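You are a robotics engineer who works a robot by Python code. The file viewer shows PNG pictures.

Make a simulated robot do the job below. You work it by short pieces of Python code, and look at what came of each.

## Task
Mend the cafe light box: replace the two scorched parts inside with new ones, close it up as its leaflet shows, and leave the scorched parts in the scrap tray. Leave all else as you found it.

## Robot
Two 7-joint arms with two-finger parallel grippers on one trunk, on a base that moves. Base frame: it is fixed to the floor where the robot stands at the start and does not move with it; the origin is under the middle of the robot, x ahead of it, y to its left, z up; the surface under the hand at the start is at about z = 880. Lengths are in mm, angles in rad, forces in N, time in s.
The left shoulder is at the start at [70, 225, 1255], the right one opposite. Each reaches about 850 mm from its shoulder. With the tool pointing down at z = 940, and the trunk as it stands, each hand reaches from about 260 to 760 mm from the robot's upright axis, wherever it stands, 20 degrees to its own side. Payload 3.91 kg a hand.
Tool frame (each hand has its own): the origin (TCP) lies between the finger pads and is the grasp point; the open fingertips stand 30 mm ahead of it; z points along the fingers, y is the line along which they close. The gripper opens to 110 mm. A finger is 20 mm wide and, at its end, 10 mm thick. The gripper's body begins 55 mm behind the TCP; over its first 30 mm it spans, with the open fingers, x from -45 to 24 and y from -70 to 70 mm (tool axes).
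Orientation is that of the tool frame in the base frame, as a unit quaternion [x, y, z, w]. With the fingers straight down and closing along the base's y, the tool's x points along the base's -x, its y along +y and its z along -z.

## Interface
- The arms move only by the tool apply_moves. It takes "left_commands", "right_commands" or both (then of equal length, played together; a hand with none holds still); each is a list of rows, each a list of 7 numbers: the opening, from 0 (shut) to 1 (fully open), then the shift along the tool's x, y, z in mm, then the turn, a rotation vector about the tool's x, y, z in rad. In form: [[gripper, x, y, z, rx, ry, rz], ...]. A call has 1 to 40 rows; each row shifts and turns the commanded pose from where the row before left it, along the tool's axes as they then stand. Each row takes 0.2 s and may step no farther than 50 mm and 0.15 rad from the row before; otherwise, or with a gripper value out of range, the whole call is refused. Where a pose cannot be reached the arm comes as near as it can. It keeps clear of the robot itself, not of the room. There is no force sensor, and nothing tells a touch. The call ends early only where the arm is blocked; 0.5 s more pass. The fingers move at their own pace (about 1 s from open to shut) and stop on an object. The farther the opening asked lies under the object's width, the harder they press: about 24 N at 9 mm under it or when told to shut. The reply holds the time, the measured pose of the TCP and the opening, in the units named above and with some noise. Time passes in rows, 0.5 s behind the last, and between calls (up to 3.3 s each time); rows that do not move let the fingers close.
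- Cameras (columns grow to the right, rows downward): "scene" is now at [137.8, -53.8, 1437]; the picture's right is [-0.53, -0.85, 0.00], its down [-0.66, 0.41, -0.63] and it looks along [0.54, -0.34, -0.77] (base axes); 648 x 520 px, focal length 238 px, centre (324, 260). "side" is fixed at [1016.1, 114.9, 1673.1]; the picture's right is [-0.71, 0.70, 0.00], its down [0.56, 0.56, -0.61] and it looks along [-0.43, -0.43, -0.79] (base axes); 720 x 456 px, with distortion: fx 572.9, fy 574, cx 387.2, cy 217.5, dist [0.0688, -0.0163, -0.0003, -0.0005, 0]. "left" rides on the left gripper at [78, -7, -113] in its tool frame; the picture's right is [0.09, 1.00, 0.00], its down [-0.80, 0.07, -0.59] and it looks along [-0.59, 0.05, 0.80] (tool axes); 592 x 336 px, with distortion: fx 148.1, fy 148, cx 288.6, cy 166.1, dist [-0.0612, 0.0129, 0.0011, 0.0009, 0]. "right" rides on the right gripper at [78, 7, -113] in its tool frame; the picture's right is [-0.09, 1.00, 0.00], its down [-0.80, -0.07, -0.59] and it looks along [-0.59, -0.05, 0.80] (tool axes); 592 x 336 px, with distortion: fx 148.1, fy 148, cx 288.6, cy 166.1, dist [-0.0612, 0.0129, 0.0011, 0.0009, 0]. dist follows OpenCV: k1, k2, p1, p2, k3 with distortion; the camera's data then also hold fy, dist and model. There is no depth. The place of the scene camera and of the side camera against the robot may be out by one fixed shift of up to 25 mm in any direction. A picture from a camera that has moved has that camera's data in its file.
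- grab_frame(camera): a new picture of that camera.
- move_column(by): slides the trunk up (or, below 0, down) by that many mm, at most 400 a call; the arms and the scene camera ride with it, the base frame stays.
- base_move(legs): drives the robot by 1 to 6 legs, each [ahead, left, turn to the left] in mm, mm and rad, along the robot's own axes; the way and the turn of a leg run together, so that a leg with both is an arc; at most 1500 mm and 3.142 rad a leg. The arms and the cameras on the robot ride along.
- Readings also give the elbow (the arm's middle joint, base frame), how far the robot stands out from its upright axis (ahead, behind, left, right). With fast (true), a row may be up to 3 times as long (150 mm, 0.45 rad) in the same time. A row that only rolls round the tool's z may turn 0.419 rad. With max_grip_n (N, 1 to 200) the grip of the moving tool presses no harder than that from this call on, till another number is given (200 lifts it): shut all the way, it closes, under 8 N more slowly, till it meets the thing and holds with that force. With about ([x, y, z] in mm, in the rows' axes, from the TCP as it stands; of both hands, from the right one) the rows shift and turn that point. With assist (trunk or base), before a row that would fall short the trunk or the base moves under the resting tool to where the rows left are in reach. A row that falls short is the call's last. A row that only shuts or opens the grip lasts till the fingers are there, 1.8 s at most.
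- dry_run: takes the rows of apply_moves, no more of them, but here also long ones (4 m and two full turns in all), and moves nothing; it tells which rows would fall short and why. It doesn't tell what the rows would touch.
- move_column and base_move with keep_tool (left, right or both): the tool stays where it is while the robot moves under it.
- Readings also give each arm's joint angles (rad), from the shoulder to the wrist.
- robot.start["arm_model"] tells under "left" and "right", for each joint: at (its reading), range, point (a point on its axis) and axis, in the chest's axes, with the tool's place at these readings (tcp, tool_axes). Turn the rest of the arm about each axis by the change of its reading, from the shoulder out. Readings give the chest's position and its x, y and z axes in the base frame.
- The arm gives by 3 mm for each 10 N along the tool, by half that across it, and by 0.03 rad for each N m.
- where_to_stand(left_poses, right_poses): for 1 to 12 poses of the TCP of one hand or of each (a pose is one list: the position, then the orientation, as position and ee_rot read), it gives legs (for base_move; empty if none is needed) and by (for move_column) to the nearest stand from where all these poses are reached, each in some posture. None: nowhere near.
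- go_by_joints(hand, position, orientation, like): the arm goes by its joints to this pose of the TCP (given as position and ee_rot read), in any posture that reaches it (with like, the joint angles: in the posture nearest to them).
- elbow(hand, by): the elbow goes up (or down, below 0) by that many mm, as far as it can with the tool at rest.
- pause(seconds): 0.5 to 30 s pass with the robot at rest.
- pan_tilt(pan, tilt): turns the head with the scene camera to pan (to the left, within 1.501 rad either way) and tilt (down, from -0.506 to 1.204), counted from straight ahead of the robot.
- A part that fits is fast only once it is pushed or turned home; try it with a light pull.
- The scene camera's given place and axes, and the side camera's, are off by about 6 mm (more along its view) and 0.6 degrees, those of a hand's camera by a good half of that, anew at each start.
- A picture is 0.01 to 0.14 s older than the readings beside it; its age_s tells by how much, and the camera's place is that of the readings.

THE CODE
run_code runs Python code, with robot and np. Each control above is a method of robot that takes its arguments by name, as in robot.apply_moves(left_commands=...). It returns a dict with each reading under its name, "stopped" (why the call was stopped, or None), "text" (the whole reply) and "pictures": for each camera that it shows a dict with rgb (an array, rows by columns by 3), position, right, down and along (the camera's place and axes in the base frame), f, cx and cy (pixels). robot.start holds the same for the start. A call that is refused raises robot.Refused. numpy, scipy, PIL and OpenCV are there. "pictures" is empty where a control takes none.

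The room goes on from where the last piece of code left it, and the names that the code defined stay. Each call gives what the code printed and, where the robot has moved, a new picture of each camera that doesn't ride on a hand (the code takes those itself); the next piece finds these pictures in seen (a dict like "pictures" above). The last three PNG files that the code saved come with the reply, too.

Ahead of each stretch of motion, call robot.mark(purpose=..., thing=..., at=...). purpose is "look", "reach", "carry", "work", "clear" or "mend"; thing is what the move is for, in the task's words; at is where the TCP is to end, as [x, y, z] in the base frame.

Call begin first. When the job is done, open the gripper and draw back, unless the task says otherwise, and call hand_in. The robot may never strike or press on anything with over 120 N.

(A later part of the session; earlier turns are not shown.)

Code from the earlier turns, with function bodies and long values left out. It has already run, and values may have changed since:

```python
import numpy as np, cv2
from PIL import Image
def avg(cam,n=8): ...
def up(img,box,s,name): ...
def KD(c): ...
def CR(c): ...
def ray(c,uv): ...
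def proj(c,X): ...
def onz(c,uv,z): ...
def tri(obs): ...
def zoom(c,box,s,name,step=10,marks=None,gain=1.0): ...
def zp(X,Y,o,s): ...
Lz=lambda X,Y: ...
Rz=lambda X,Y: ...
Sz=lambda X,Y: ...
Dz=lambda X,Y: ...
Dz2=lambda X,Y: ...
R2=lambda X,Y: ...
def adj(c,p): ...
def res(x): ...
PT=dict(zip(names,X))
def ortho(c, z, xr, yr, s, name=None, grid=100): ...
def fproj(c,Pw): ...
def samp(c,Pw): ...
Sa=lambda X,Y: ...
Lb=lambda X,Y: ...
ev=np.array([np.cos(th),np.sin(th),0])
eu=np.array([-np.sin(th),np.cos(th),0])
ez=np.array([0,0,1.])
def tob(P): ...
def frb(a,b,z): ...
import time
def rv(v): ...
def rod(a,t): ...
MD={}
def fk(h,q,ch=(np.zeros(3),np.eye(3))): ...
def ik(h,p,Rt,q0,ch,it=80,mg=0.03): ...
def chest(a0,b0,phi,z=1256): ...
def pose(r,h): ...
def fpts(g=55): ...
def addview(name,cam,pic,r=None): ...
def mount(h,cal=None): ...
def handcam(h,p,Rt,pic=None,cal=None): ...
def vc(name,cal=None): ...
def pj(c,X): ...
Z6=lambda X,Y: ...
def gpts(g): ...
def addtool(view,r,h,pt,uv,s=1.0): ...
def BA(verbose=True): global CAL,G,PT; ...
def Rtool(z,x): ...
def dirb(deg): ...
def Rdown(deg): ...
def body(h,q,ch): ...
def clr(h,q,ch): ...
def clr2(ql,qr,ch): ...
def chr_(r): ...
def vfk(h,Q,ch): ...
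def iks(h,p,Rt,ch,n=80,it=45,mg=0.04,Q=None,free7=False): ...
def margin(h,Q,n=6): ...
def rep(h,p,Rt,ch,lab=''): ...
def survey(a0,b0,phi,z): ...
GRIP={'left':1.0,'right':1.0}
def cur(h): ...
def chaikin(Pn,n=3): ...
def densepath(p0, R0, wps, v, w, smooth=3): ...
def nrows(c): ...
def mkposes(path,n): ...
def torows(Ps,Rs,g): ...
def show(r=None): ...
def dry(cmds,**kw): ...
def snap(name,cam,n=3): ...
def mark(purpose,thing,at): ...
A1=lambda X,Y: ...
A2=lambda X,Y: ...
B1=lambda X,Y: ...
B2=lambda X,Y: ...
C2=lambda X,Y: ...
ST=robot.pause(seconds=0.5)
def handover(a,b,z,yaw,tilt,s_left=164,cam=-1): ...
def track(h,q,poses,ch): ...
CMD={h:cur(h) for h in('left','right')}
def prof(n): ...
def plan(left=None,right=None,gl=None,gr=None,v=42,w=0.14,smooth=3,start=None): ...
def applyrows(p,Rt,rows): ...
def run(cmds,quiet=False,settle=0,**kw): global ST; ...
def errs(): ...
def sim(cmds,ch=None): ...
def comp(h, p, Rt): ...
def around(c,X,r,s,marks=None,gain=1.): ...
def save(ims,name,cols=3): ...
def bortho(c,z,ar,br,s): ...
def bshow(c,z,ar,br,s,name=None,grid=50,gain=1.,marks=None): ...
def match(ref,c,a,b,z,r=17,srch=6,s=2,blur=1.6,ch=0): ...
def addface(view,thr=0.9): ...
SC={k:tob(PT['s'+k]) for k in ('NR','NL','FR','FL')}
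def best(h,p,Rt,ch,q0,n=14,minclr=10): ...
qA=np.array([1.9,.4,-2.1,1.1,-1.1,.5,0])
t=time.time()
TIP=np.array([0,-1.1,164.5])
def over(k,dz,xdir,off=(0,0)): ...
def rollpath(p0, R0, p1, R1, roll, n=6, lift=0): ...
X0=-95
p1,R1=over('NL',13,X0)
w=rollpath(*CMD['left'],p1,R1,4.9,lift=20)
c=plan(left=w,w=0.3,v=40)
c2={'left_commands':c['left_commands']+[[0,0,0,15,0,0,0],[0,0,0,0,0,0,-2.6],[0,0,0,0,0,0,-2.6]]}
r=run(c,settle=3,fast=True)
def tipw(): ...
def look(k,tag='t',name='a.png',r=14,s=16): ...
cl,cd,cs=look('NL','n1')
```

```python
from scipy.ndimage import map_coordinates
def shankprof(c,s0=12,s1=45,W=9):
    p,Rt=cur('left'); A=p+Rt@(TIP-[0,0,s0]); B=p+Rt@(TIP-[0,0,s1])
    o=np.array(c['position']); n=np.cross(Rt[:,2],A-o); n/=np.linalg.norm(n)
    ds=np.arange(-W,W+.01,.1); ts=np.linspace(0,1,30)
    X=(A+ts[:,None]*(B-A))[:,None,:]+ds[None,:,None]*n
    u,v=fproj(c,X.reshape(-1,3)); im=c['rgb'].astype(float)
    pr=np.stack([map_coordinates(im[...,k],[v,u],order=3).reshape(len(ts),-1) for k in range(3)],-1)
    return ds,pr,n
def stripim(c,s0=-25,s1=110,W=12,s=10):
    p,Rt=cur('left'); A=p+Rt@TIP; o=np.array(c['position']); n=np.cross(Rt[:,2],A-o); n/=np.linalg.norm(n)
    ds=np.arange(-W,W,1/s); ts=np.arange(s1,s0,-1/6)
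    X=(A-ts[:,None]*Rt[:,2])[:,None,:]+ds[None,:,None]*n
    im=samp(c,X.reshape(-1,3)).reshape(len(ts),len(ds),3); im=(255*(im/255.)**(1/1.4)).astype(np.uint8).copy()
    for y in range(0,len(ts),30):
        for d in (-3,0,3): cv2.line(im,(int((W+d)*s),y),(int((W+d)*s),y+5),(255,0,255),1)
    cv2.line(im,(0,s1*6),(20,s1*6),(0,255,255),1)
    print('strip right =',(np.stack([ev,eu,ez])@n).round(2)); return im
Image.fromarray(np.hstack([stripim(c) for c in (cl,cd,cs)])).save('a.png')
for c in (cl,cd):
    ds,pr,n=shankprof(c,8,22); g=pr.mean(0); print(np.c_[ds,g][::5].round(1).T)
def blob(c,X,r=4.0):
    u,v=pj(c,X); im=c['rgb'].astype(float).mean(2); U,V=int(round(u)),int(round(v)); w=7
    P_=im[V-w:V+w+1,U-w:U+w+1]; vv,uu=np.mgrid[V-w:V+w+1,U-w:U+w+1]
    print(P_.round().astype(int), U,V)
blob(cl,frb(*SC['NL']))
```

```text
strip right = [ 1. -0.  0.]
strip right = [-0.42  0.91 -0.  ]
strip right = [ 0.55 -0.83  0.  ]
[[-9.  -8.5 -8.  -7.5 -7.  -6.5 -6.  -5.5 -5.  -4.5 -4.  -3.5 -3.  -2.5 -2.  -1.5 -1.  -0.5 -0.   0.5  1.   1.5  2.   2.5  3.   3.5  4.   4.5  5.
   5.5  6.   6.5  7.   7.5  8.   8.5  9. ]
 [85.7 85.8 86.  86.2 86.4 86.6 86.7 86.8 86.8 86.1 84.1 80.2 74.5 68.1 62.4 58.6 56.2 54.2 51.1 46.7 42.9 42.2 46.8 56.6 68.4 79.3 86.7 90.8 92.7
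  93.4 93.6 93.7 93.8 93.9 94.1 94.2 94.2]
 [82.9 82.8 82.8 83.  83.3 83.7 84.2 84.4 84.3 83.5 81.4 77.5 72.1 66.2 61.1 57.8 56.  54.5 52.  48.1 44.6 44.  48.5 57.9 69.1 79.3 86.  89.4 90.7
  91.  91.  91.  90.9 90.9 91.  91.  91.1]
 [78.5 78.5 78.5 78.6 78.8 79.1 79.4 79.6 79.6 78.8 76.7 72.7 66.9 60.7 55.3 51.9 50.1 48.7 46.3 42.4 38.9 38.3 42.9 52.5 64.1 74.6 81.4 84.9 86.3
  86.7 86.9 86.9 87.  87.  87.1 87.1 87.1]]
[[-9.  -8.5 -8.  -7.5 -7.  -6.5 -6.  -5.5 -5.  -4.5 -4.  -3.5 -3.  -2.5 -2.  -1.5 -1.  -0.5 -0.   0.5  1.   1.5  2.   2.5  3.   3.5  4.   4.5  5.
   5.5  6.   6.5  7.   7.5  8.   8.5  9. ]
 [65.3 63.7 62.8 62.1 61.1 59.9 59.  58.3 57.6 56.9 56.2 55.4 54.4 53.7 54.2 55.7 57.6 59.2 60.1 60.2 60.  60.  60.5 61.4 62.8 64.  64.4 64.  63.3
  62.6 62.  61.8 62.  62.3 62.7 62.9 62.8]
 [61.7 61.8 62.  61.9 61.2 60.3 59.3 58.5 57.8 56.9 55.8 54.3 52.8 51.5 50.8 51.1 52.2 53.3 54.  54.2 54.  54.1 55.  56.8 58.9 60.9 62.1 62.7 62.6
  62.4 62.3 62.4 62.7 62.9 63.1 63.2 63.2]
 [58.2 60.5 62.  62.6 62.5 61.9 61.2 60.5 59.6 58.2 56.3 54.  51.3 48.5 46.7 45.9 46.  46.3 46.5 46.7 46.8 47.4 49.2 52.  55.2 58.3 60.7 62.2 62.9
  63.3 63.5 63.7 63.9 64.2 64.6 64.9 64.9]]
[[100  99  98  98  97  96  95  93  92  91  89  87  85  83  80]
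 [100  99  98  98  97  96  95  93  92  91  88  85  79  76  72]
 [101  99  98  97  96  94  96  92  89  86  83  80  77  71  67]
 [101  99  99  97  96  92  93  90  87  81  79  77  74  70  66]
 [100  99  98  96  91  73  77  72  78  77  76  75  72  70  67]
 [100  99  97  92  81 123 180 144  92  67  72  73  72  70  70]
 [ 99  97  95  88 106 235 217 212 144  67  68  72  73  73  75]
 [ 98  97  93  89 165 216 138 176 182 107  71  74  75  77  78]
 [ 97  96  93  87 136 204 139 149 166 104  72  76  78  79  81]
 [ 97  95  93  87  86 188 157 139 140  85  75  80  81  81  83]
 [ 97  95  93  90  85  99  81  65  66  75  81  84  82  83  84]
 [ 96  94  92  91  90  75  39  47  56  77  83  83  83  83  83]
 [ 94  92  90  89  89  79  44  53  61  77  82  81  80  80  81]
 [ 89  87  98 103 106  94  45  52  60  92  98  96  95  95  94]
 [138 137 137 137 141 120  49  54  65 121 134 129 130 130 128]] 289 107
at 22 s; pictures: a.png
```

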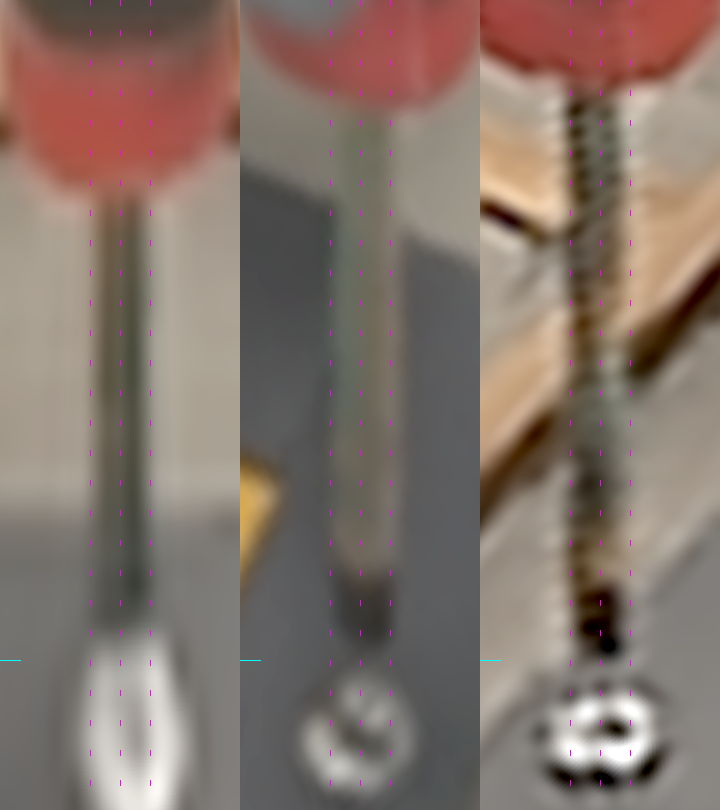

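```python
def rel(h,steps,g=None):
    # steps: (da,db,dz,turn ccw from above) about the tool point PV[h]
    p,Rt=CMD[h]; Ps=[p];Rs=[Rt]; pv=PV.get(h,np.zeros(3)); t=p+Rt@pv
    for da,db,dz,dr in steps:
        t=t+da*ev+db*eu+dz*ez; Rt=rv([0,0,dr])@Rt; Ps.append(t-Rt@pv); Rs.append(Rt)
    return {h+'_commands':torows(Ps,Rs,GRIP[h] if g is None else g)}
PV={'left':TIP}
def strips(tag='t',name='a.png',s0=-25,s1=60):
    cs_=[snap(tag+'L','left',5),snap(tag+'D','side',6),snap(tag+'S','scene',4)]
    ims=[stripim(c,s0,s1,14,12) for c in cs_]
    if name: Image.fromarray(np.hstack(ims)).save(name)
    return cs_
def tiprep(k): 
    p,Rt=CMD['left']; print('tip meas-screw',(tob(tipw())-SC[k]).round(1),'cmd-screw',(tob(p+Rt@TIP)-SC[k]).round(1),'gap',ST['left_finger_gap'])
mark('work','screw',CMD['left'][0]-ez*17)
run(rel('left',[(.7,-.2,-3,0),(.6,-.2,-5,0),(0,0,-4,0),(0,0,-3,0),(0,0,-2,0)]),settle=2); tiprep('NL')
cl,cd,cs=strips('n2'); save([around(c,frb(*SC['NL']),14,16,None,1.3) for c in (cl,cd,cs)],'b.png')
```

```text
left box [ -92.7  192.2 1103.3] z [-0.001 -0.002 -1.   ] xdir -95.1 gap 29.0 q [ 2.19 -0.   -2.39  1.17 -1.04  0.87 -2.4 ] clr 153
right box [ -74.6 -135.2 1198.9] z [-0.064  0.704 -0.707] xdir -85.0 gap 46.5 q [-0.46  2.01  0.59  1.76 -0.79  0.92  1.17] clr 148
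base [-639.2  -49.7] phi 18.4 chest z 1255.3 t 23.8 stopped None
meas-cmd {'left': ([-0.9, 0.5, 2.9], [-2.0, 1.0, -2.0]), 'right': ([-0.4, 1.7, 1.7], [0.0, 1.0, 2.0])}
tip meas-screw [ 0.2 -0.2 -1.1] cmd-screw [ 1.3 -0.4 -4. ] gap 29.0
strip right = [ 1.   -0.01 -0.  ]
strip right = [-0.42  0.91 -0.  ]
strip right = [ 0.55 -0.84  0.  ]
at 24 s; pictures: scene, side, a.png, b.png
```

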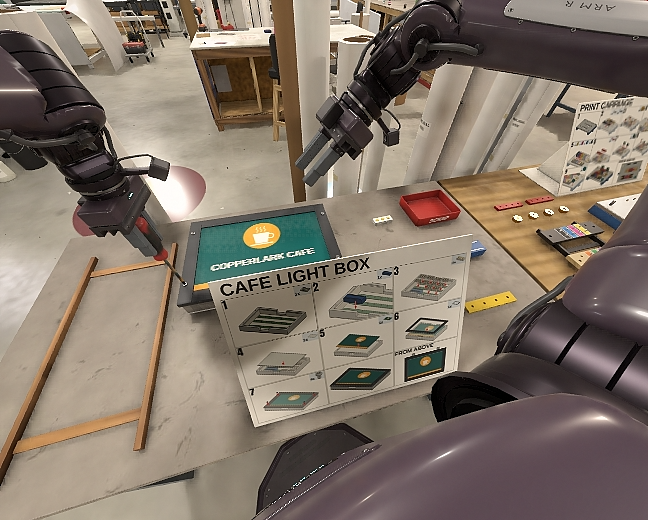

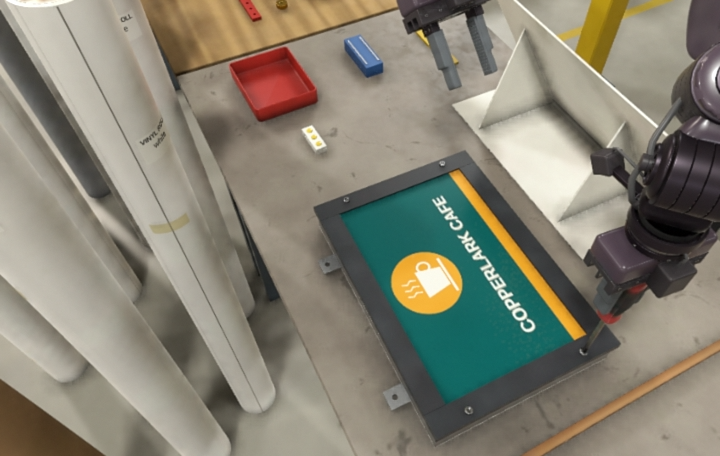

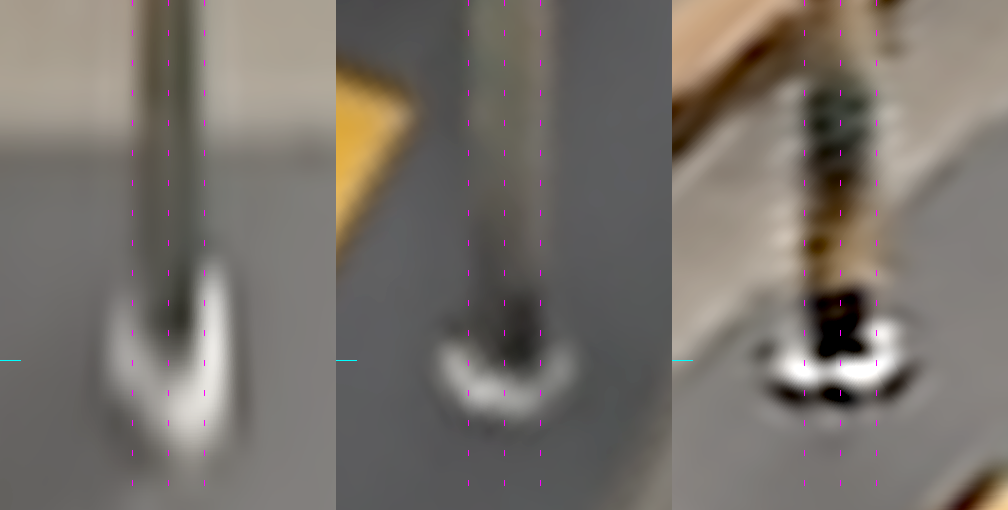

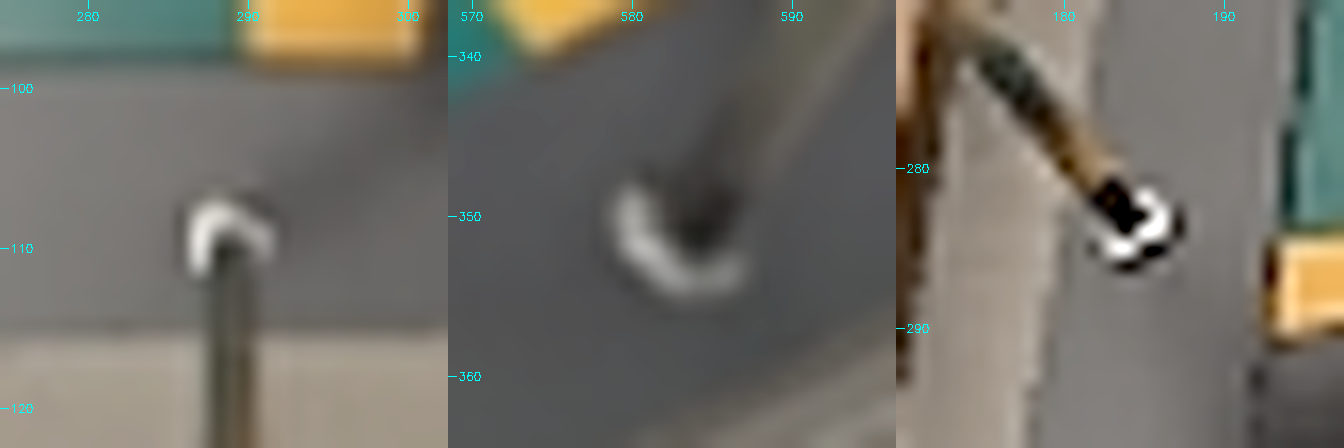

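```python
def turnsteps(ang,dz=0,w=0.36):
    n=nrows(abs(ang)/w); s=np.diff(prof(n)); s/=s.sum(); return [(0,0,dz*x,ang*x) for x in s]
run(rel('left',turnsteps(1.6,w=.25)),fast=True,settle=1); tiprep('NL')
cl,cd,cs=strips('n3'); save([around(c,frb(*SC['NL']),14,16,None,1.3) for c in (cl,cd,cs)],'b.png')
```

```text
left box [ -92.8  191.2 1102.8] z [ 0.  0. -1.] xdir -3.4 gap 29.0 q [ 2.1   0.03 -2.22  1.08 -1.27  0.75 -0.96] clr 156
right box [ -74.2 -136.9 1199. ] z [-0.063  0.706 -0.706] xdir -84.9 gap 46.5 q [-0.46  2.01  0.59  1.76 -0.79  0.92  1.17] clr 148
base [-639.2  -49.7] phi 18.4 chest z 1255.4 t 26.3 stopped None
meas-cmd {'left': ([-2.0, 0.7, 2.4], [0.0, -0.0, -1.0]), 'right': ([-0.1, 0.1, 1.8], [2.0, 0.0, 1.0])}
tip meas-screw [-0.7  0.3 -1.6] cmd-screw [ 1.3 -0.4 -4. ] gap 29.0
strip right = [-0.02  1.    0.  ]
strip right = [-0.42  0.91  0.  ]
strip right = [ 0.55 -0.84  0.  ]
at 26 s; pictures: scene, side, a.png, b.png
```

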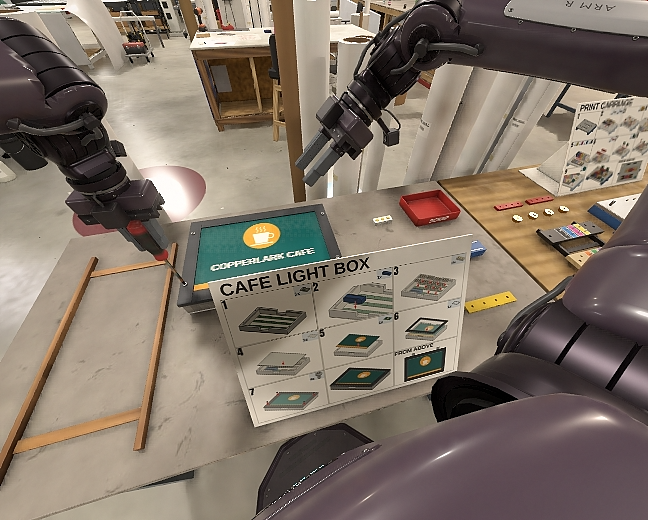

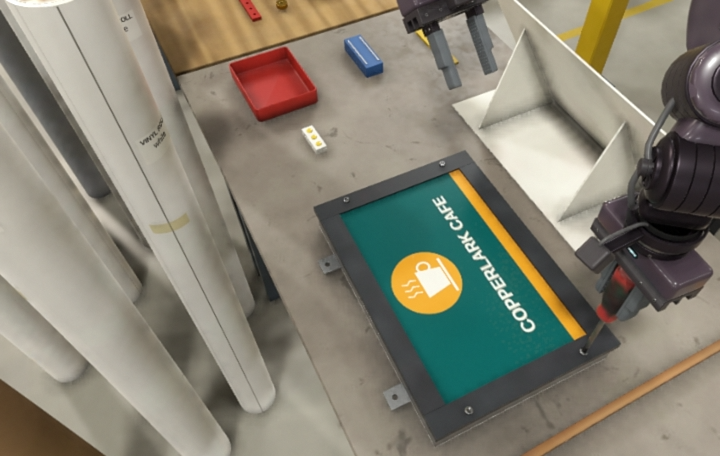

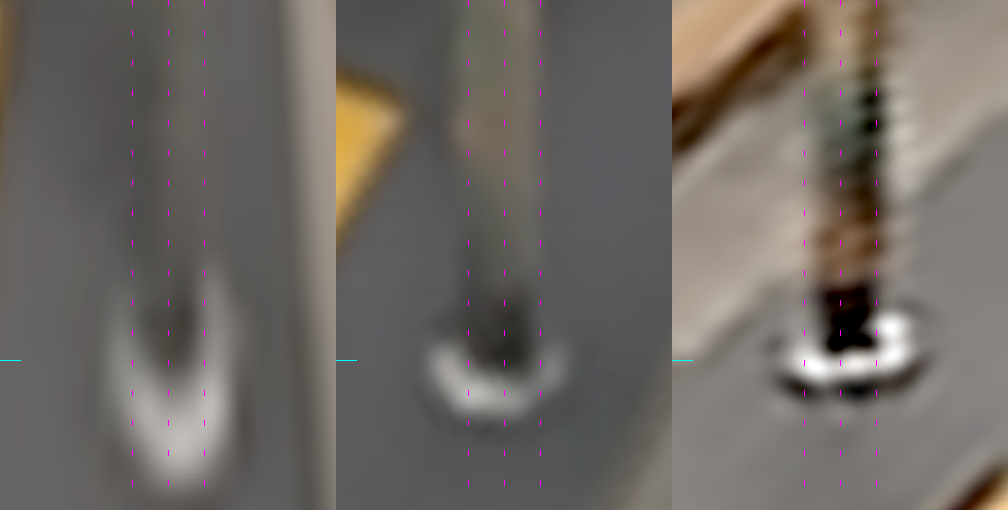

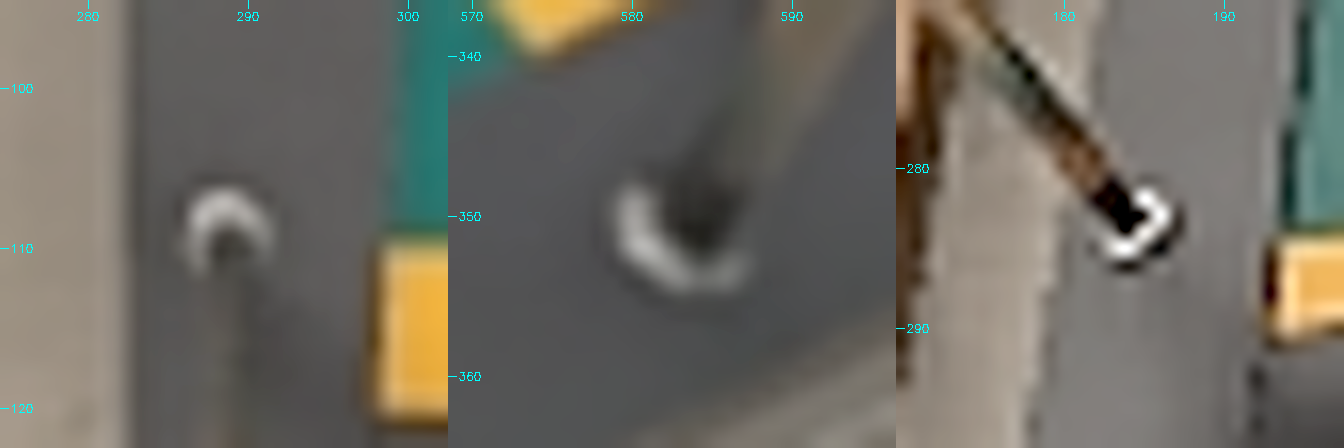

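```python
c=rel('left',turnsteps(3.75,w=.36))
if dry(c,fast=True):
    r=run(c,fast=True,settle=1); tiprep('NL'); print([l for l in r['text'].split('\n') if 'allow' in l])
    cl,cd,cs=strips('n4'); S_=frb(*SC['NL'])
    save([around(vc(n),S_,10,22,S_,1.3) for n in ('n2D','n3D','n4D','n2S','n3S','n4S')],'b.png')
```

```text
14 rows: every row is in reach
left box [ -93.2  193.4 1102.7] z [ 0.004 -0.    -1.   ] xdir -148.3 gap 29.0 q [ 2.05  0.06 -2.12  1.05 -1.36  0.67  2.73] clr 124
right box [ -74.5 -136.5 1199.1] z [-0.063  0.706 -0.706] xdir -84.9 gap 46.5 q [-0.46  2.02  0.59  1.76 -0.79  0.92  1.17] clr 148
base [-639.2  -49.7] phi 18.4 chest z 1254.4 t 29.5 stopped None
meas-cmd {'left': ([-1.9, 0.9, 2.3], [-0.0, -4.0, 4.0]), 'right': ([-0.4, 0.4, 1.9], [2.0, 0.0, 1.0])}
tip meas-screw [ 0.1  0.4 -1.7] cmd-screw [ 1.3 -0.4 -4. ] gap 29.0
["left joints allow a turn about the tool's z of: [6.109, -0.349]"]
strip right = [ 0.59 -0.81  0.  ]
strip right = [-0.42  0.91 -0.  ]
strip right = [ 0.55 -0.84  0.  ]
at 30 s; pictures: scene, side, a.png, b.png
```

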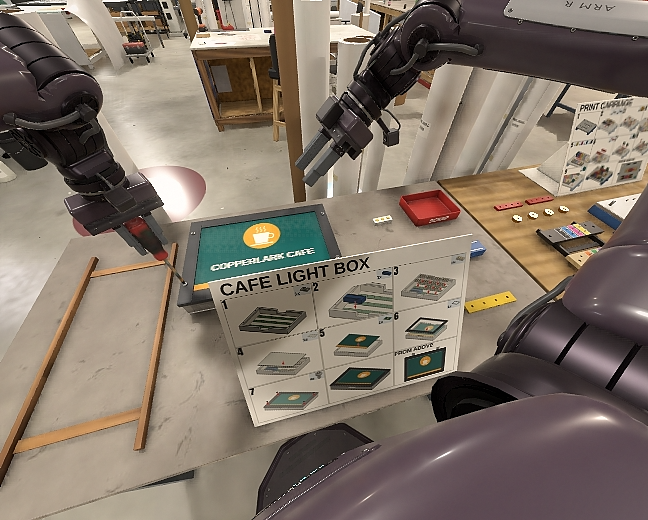

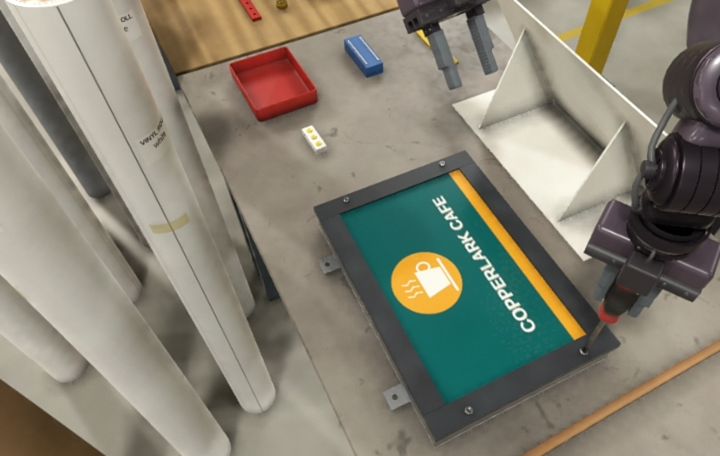

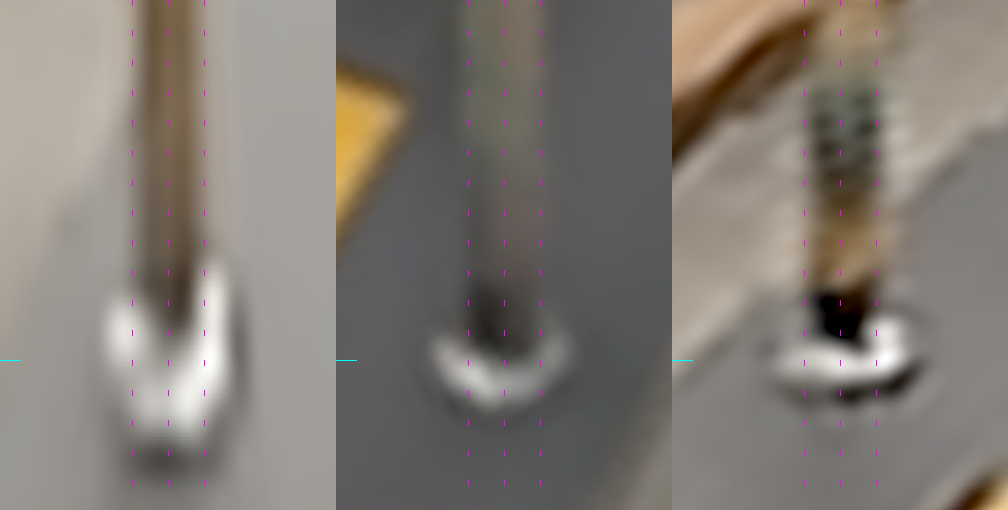

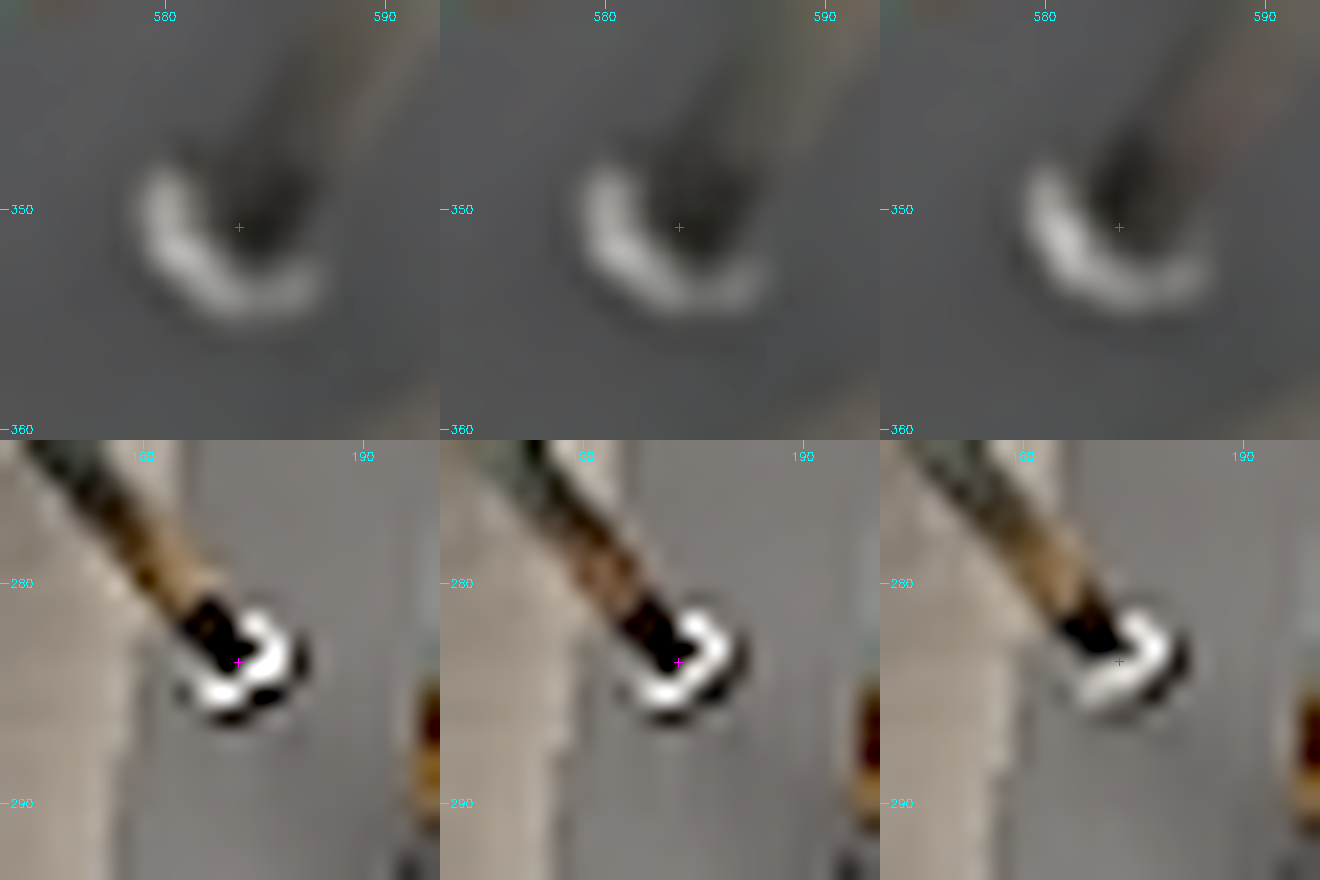

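```python
st=[(0,0,4,0),(0,0,6,0),(0,0,4,0)]+turnsteps(-1.5*np.pi,w=.42)
run(rel('left',st),fast=True,settle=1); tiprep('NL')
cl,cd,cs=strips('n5'); S_=frb(*SC['NL'])
save([around(vc(n),S_,10,22,S_,1.3) for n in ('n1D','n1L','n1S','n5D','n5L','n5S')],'b.png')
```

```text
left box [ -92.9  192.4 1114.2] z [ 0.  0. -1.] xdir -58.5 gap 29.0 q [ 2.18  0.01 -2.32  1.13 -1.16  0.85 -1.84] clr 144
right box [ -73.5 -136.6 1197.4] z [-0.064  0.704 -0.707] xdir -85.0 gap 46.5 q [-0.46  2.01  0.59  1.76 -0.79  0.92  1.17] clr 150
base [-639.2  -49.7] phi 18.4 chest z 1256.4 t 33.7 stopped None
meas-cmd {'left': ([-1.2, 1.4, -0.2], [-0.0, -0.0, -1.0]), 'right': ([0.7, 0.3, 0.2], [0.0, 1.0, 2.0])}
tip meas-screw [0.1 1.  9.8] cmd-screw [ 1.3 -0.4 10. ] gap 29.0
strip right = [0.81 0.59 0.  ]
strip right = [-0.42  0.91  0.  ]
strip right = [ 0.55 -0.84  0.  ]
at 34 s; pictures: scene, side, a.png, b.png
```

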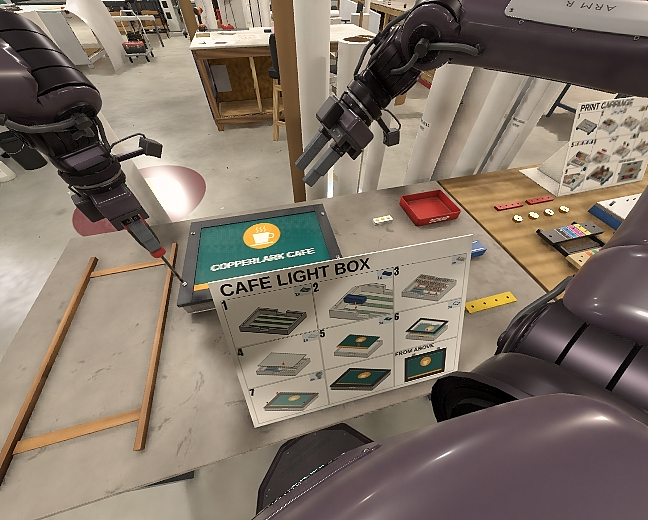

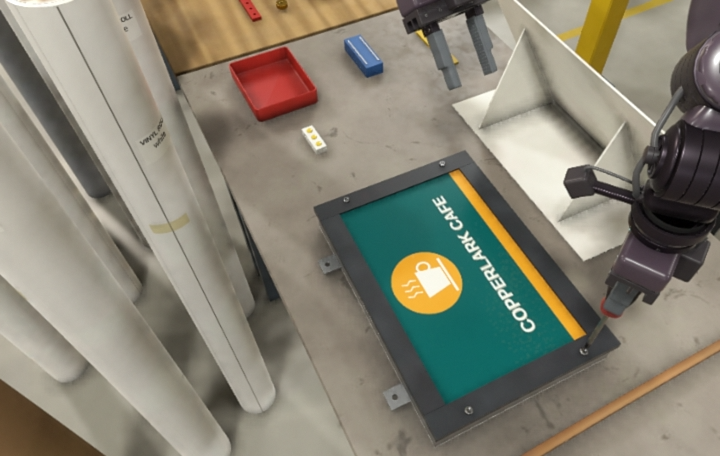

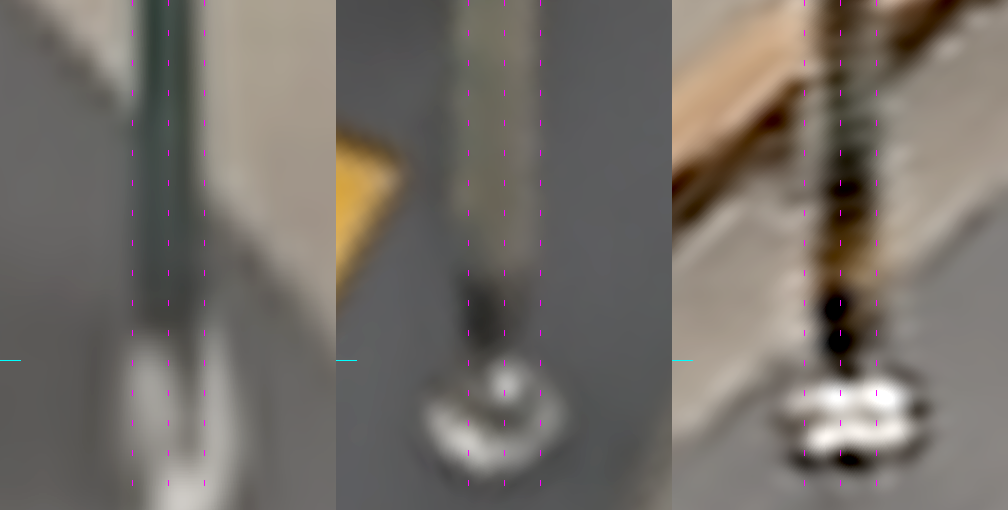

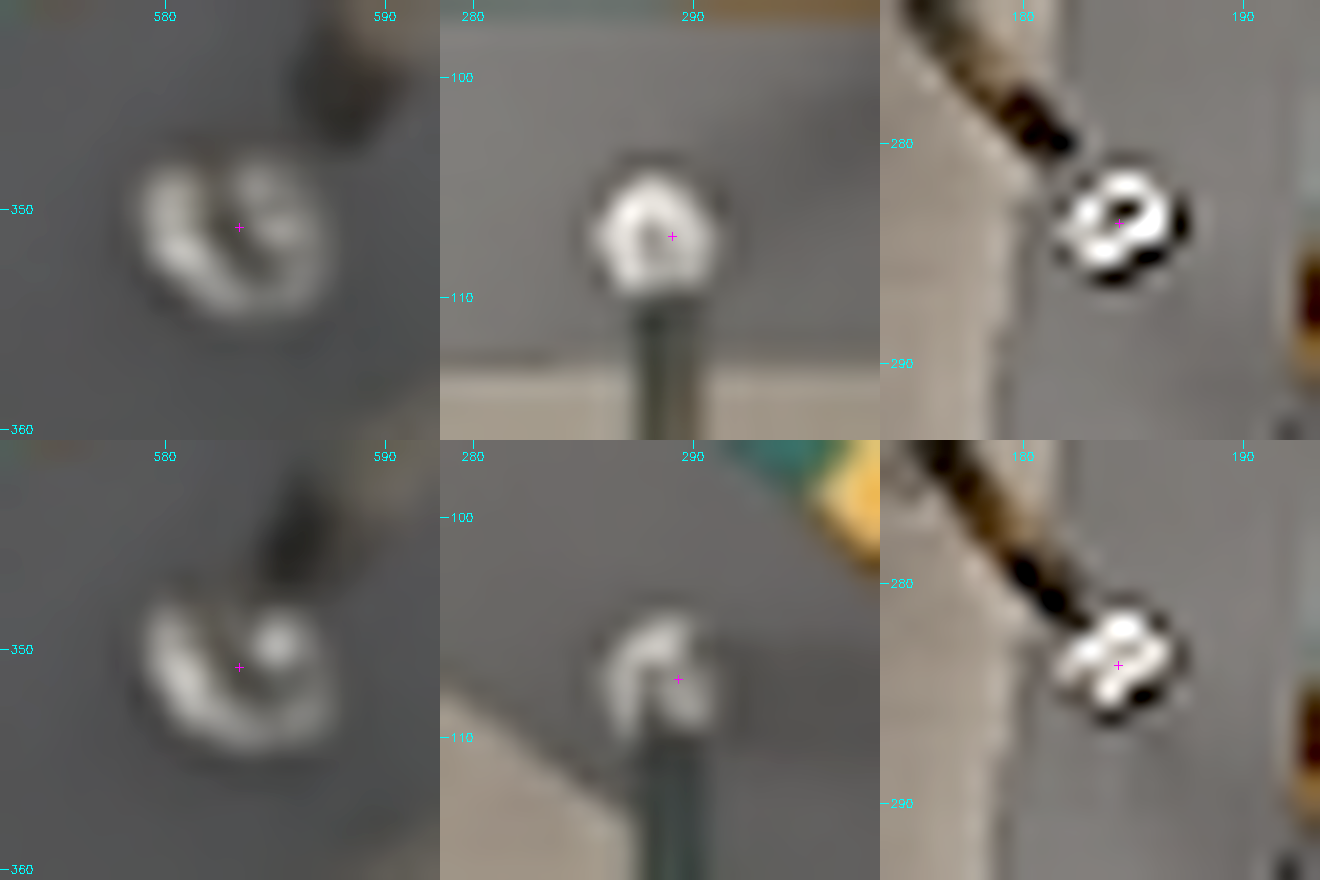

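```python
def edge(c,k,lat=2.0):
    A=frb(*SC[k]); o=np.array(c['position']); n=np.cross(ez,A-o); n/=np.linalg.norm(n)
    zs=np.arange(-25,14,.1); ds=np.arange(-lat,lat+.01,.25)
    X=(A+zs[:,None]*ez)[:,None,:]+ds[None,:,None]*n
    u,v=fproj(c,X.reshape(-1,3)); g=map_coordinates(c['rgb'].astype(float).mean(2),[v,u],order=3).reshape(len(zs),-1).mean(1)
    d=np.gradient(g); pk=[i for i in range(1,len(d)-1) if d[i]>d[i-1] and d[i]>=d[i+1] and d[i]>0.5*d.max()]
    return round(float(zs[pk[0]]),1)
print([(n,edge(vc(n),'NL')) for n in ('D','n1D','n2D','n3D','n4D','n5D')],[edge(vc('D'),k) for k in SC])
E0={k:edge(vc('D'),k) for k in SC}
def tipc(k): p,Rt=CMD['left']; return tob(p+Rt@TIP)-SC[k]
def downsteps(dz,da=0,db=0): return [(da*f,db*f,dz*f,0) for f in (.35,.4,.25)]
def stroke(k,zpress,ang,pitch=1.0,w=.42):
    dz=zpress-tipc(k)[2]
    run(rel('left',downsteps(dz)+turnsteps(ang,dz=pitch*ang/2/np.pi,w=w)),fast=True,quiet=True)
    cd=snap('kD','side',8); print('after stroke: meas',(tob(tipw())-SC[k]).round(1),'cmd',tipc(k).round(1),'rise',round(edge(cd,k)-E0[k],1),'q7',ST['left_joint angles'][6]); return cd
def windback(k,zup,ang,w=.42):
    dz=zup-tipc(k)[2]
    run(rel('left',[(0,0,dz*.45,0),(0,0,dz*.55,0)]+turnsteps(ang,w=w)),fast=True,quiet=True)
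    cd=snap('kD','side',8); print('wound back: meas',(tob(tipw())-SC[k]).round(1),'cmd',tipc(k).round(1),'rise',round(edge(cd,k)-E0[k],1),'q7',ST['left_joint angles'][6]); return cd
mark('work','screw',CMD['left'][0]-ez*13)
c1=stroke('NL',-3,1.5*np.pi); c2=windback('NL',8,-1.5*np.pi)
save([around(c,S_,10,22,S_,1.3) for c in (vc('n5D'),c1,c2)],'b.png')
```

```text
[('D', -9.4), ('n1D', -9.4), ('n2D', -9.7), ('n3D', -9.2), ('n4D', -8.8), ('n5D', -8.7)] [-5.9, -9.4, -6.1, -13.7]
after stroke: meas [ 0.7  0.7 -1. ] cmd [ 1.3 -0.4 -2.3] rise 1.4 q7 2.73
wound back: meas [-0.3 -0.2  6.6] cmd [ 1.3 -0.4  8. ] rise 1.4 q7 -1.845
at 41 s; pictures: scene, side, b.png
```

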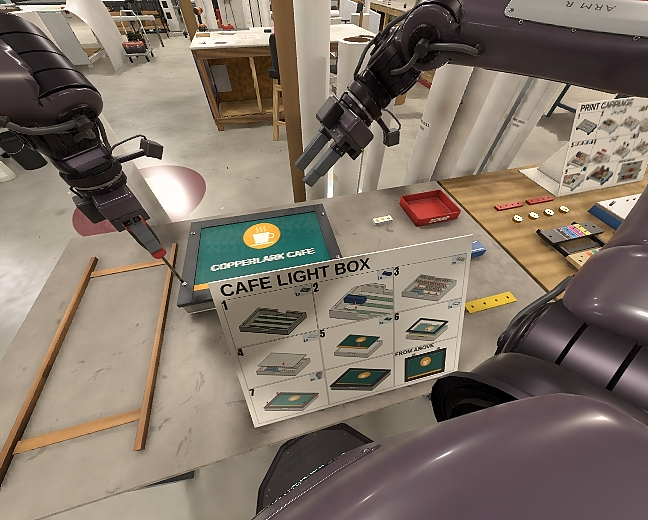

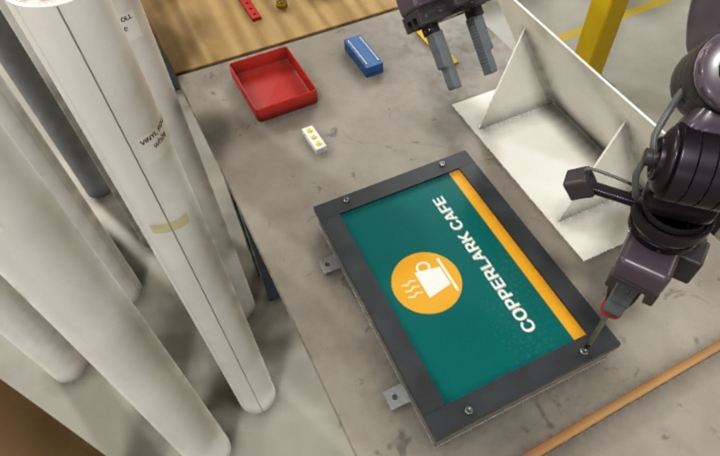

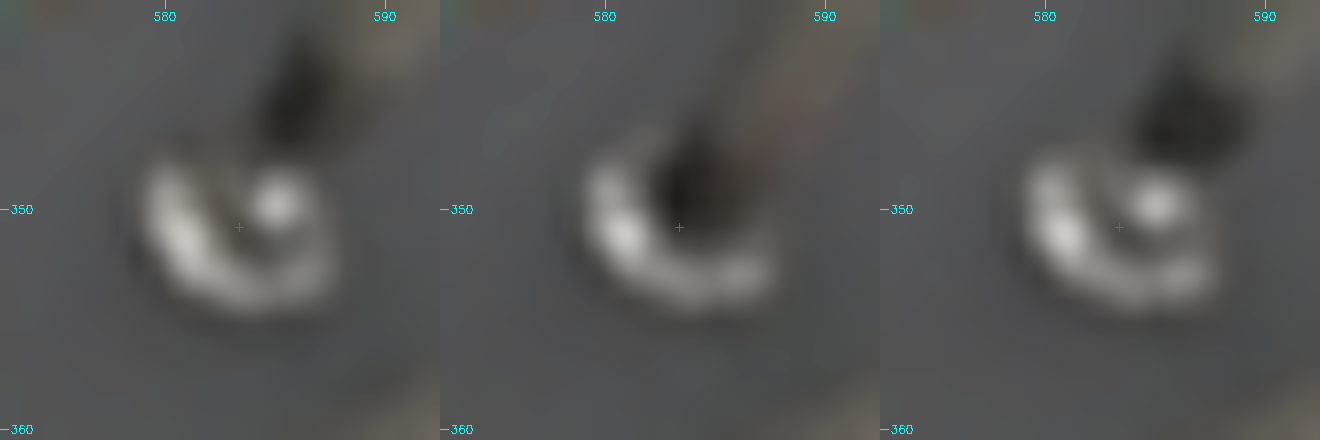

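```python
rise=1.4; ims=[]
for i in range(6):
    c1=stroke('NL',-4.2+rise,1.5*np.pi); r1=edge(c1,'NL')-E0['NL']; ims.append(around(c1,S_,10,22,S_,1.3))
    inc=r1-rise; rise=r1
    if not 0.35<inc<1.2: print('changed',inc); break
    c2=windback('NL',6.5+rise,-1.5*np.pi); r2=edge(c2,'NL')-E0['NL']
    if abs(r2-r1)>0.5: print('moved on lift',r2); ims.append(around(c2,S_,10,22,S_,1.3)); break
save(ims,'b.png'); strips('n6')
```

```text
after stroke: meas [-1.   1.2  1.6] cmd [ 1.3 -0.4 -2. ] rise 2.1 q7 2.74
wound back: meas [-2.5  1.1  7.8] cmd [ 1.3 -0.4  8.6] rise 2.2 q7 -1.847
after stroke: meas [-0.9 -0.9  2.1] cmd [ 1.3 -0.4 -1.3] rise 3.0 q7 2.744
wound back: meas [0.3 1.3 9.7] cmd [ 1.3 -0.4  9.5] rise 3.0 q7 -1.834
after stroke: meas [-0.9 -0.6  1.9] cmd [ 1.3 -0.4 -0.4] rise 3.9 q7 2.733
wound back: meas [-0.8  1.3 10.9] cmd [ 1.3 -0.4 10.4] rise 4.0 q7 -1.843
after stroke: meas [-0.1 -1.3  2.8] cmd [ 1.3 -0.4  0.5] rise 5.1 q7 2.735
changed 1.2000000000000002
strip right = [ 0.59 -0.81  0.  ]
strip right = [-0.42  0.91 -0.  ]
strip right = [ 0.55 -0.84  0.  ]
at 69 s; pictures: scene, side, b.png, a.png
```

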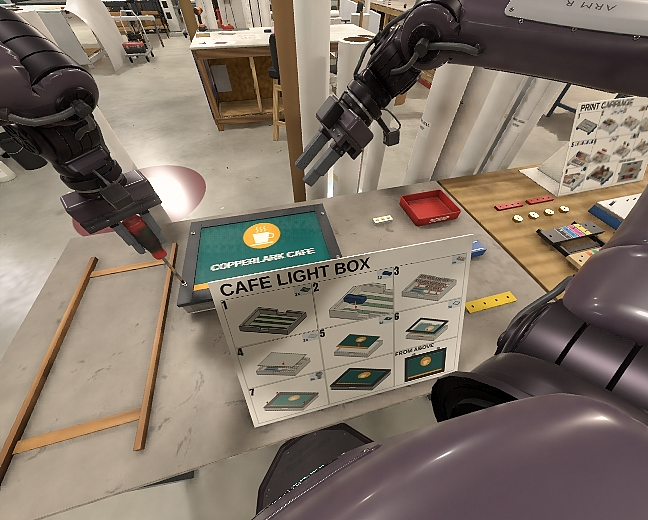

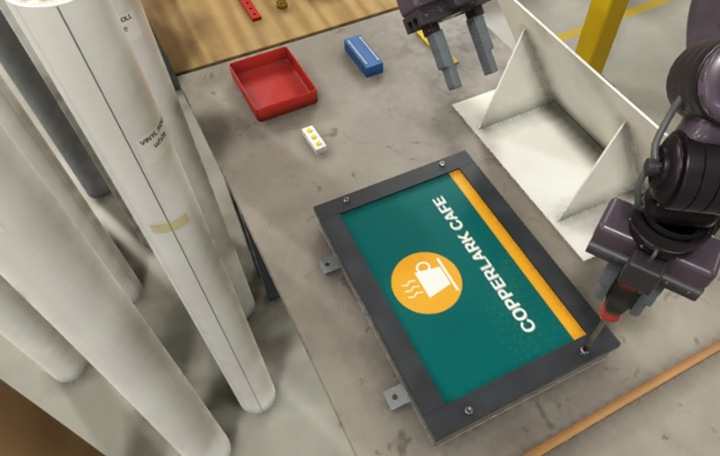

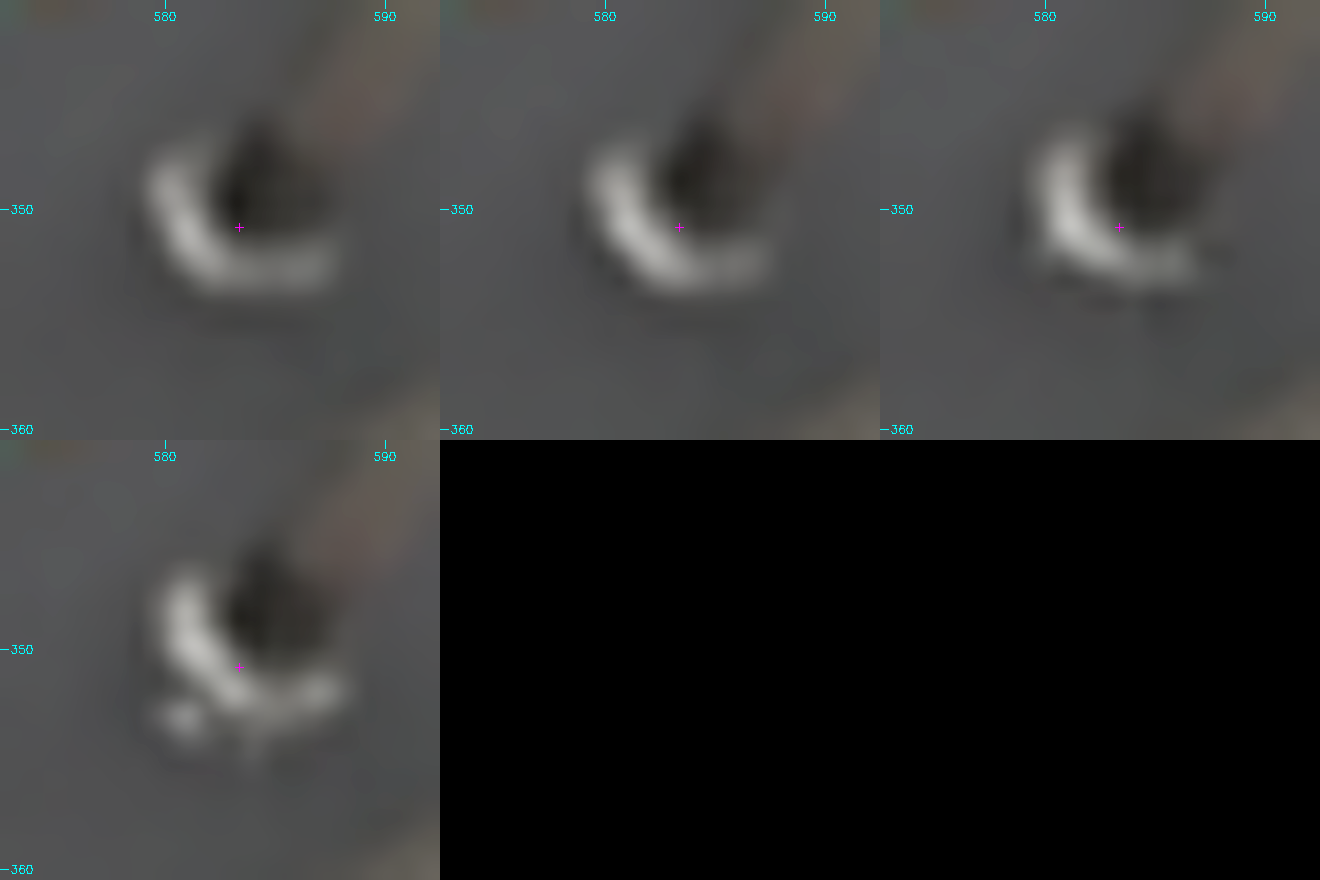

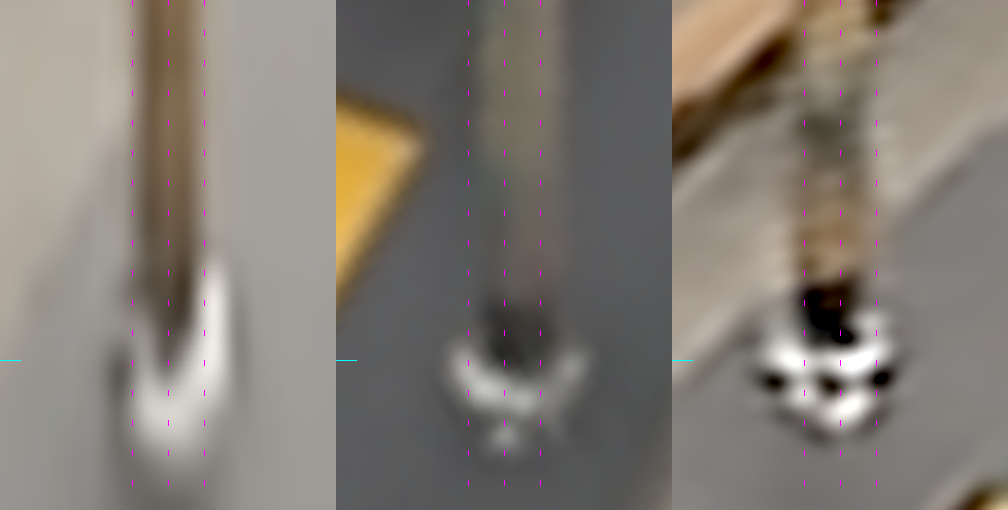

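```python
def edge(c,k,lat=2.5):
    A=frb(*SC[k]); o=np.array(c['position']); n=np.cross(ez,A-o); n/=np.linalg.norm(n)
    zs=np.arange(-25,14,.1); ds=np.arange(-lat,lat+.01,.25)
    X=(A+zs[:,None]*ez)[:,None,:]+ds[None,:,None]*n
    u,v=fproj(c,X.reshape(-1,3)); g=map_coordinates(c['rgb'].astype(float).mean(2),[v,u],order=3).reshape(len(zs),-1).mean(1)
    d=np.gradient(g); pk=[i for i in range(1,len(d)-1) if d[i]>d[i-1] and d[i]>=d[i+1] and d[i]>0.7*d.max()]
    return round(float(zs[pk[0]]),1)
E0={k:edge(vc('D'),k) for k in SC}; print(edge(vc('n6D'),'NL')-E0['NL'])
def vstrip(c,k,W=12,s=12,z0=-20,z1=22):
    A=frb(*SC[k]); o=np.array(c['position']); n=np.cross(ez,A-o); n/=np.linalg.norm(n)
    ds=np.arange(-W,W,1/s); zs=np.arange(z1,z0,-1/8); X=(A+zs[:,None]*ez)[:,None,:]+ds[None,:,None]*n
    im=samp(c,X.reshape(-1,3)).reshape(len(zs),len(ds),3); im=(255*(im/255.)**(1/1.4)).astype(np.uint8).copy()
    for z in range(z0,z1,5): cv2.line(im,(0,(z1-z)*8),(12,(z1-z)*8),(0,255,255),1); cv2.putText(im,str(z),(14,(z1-z)*8+4),0,.35,(0,255,255),1)
    for y in range(0,len(zs),40): cv2.line(im,(W*s,y),(W*s,y+5),(255,0,255),1)
    return im
c2=windback('NL',11.3,-1.5*np.pi); s2=snap('kS','scene',4)
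c1=stroke('NL',0.6,1.5*np.pi); s1=snap('kS','scene',4)
save([vstrip(c,'NL') for c in (vc('D'),vc('n6D'),c2,c1,vc('n1S'),vc('n6S'),s2,s1)],'a.png',4)
```

```text
5.1000000000000005
wound back: meas [-1.5  1.5 11.3] cmd [ 1.3 -0.4 11.3] rise 5.1 q7 -1.822
after stroke: meas [0.6 2.6 5.2] cmd [ 1.3 -0.4  1.4] rise 5.1 q7 2.728
at 77 s; pictures: scene, side, a.png
```

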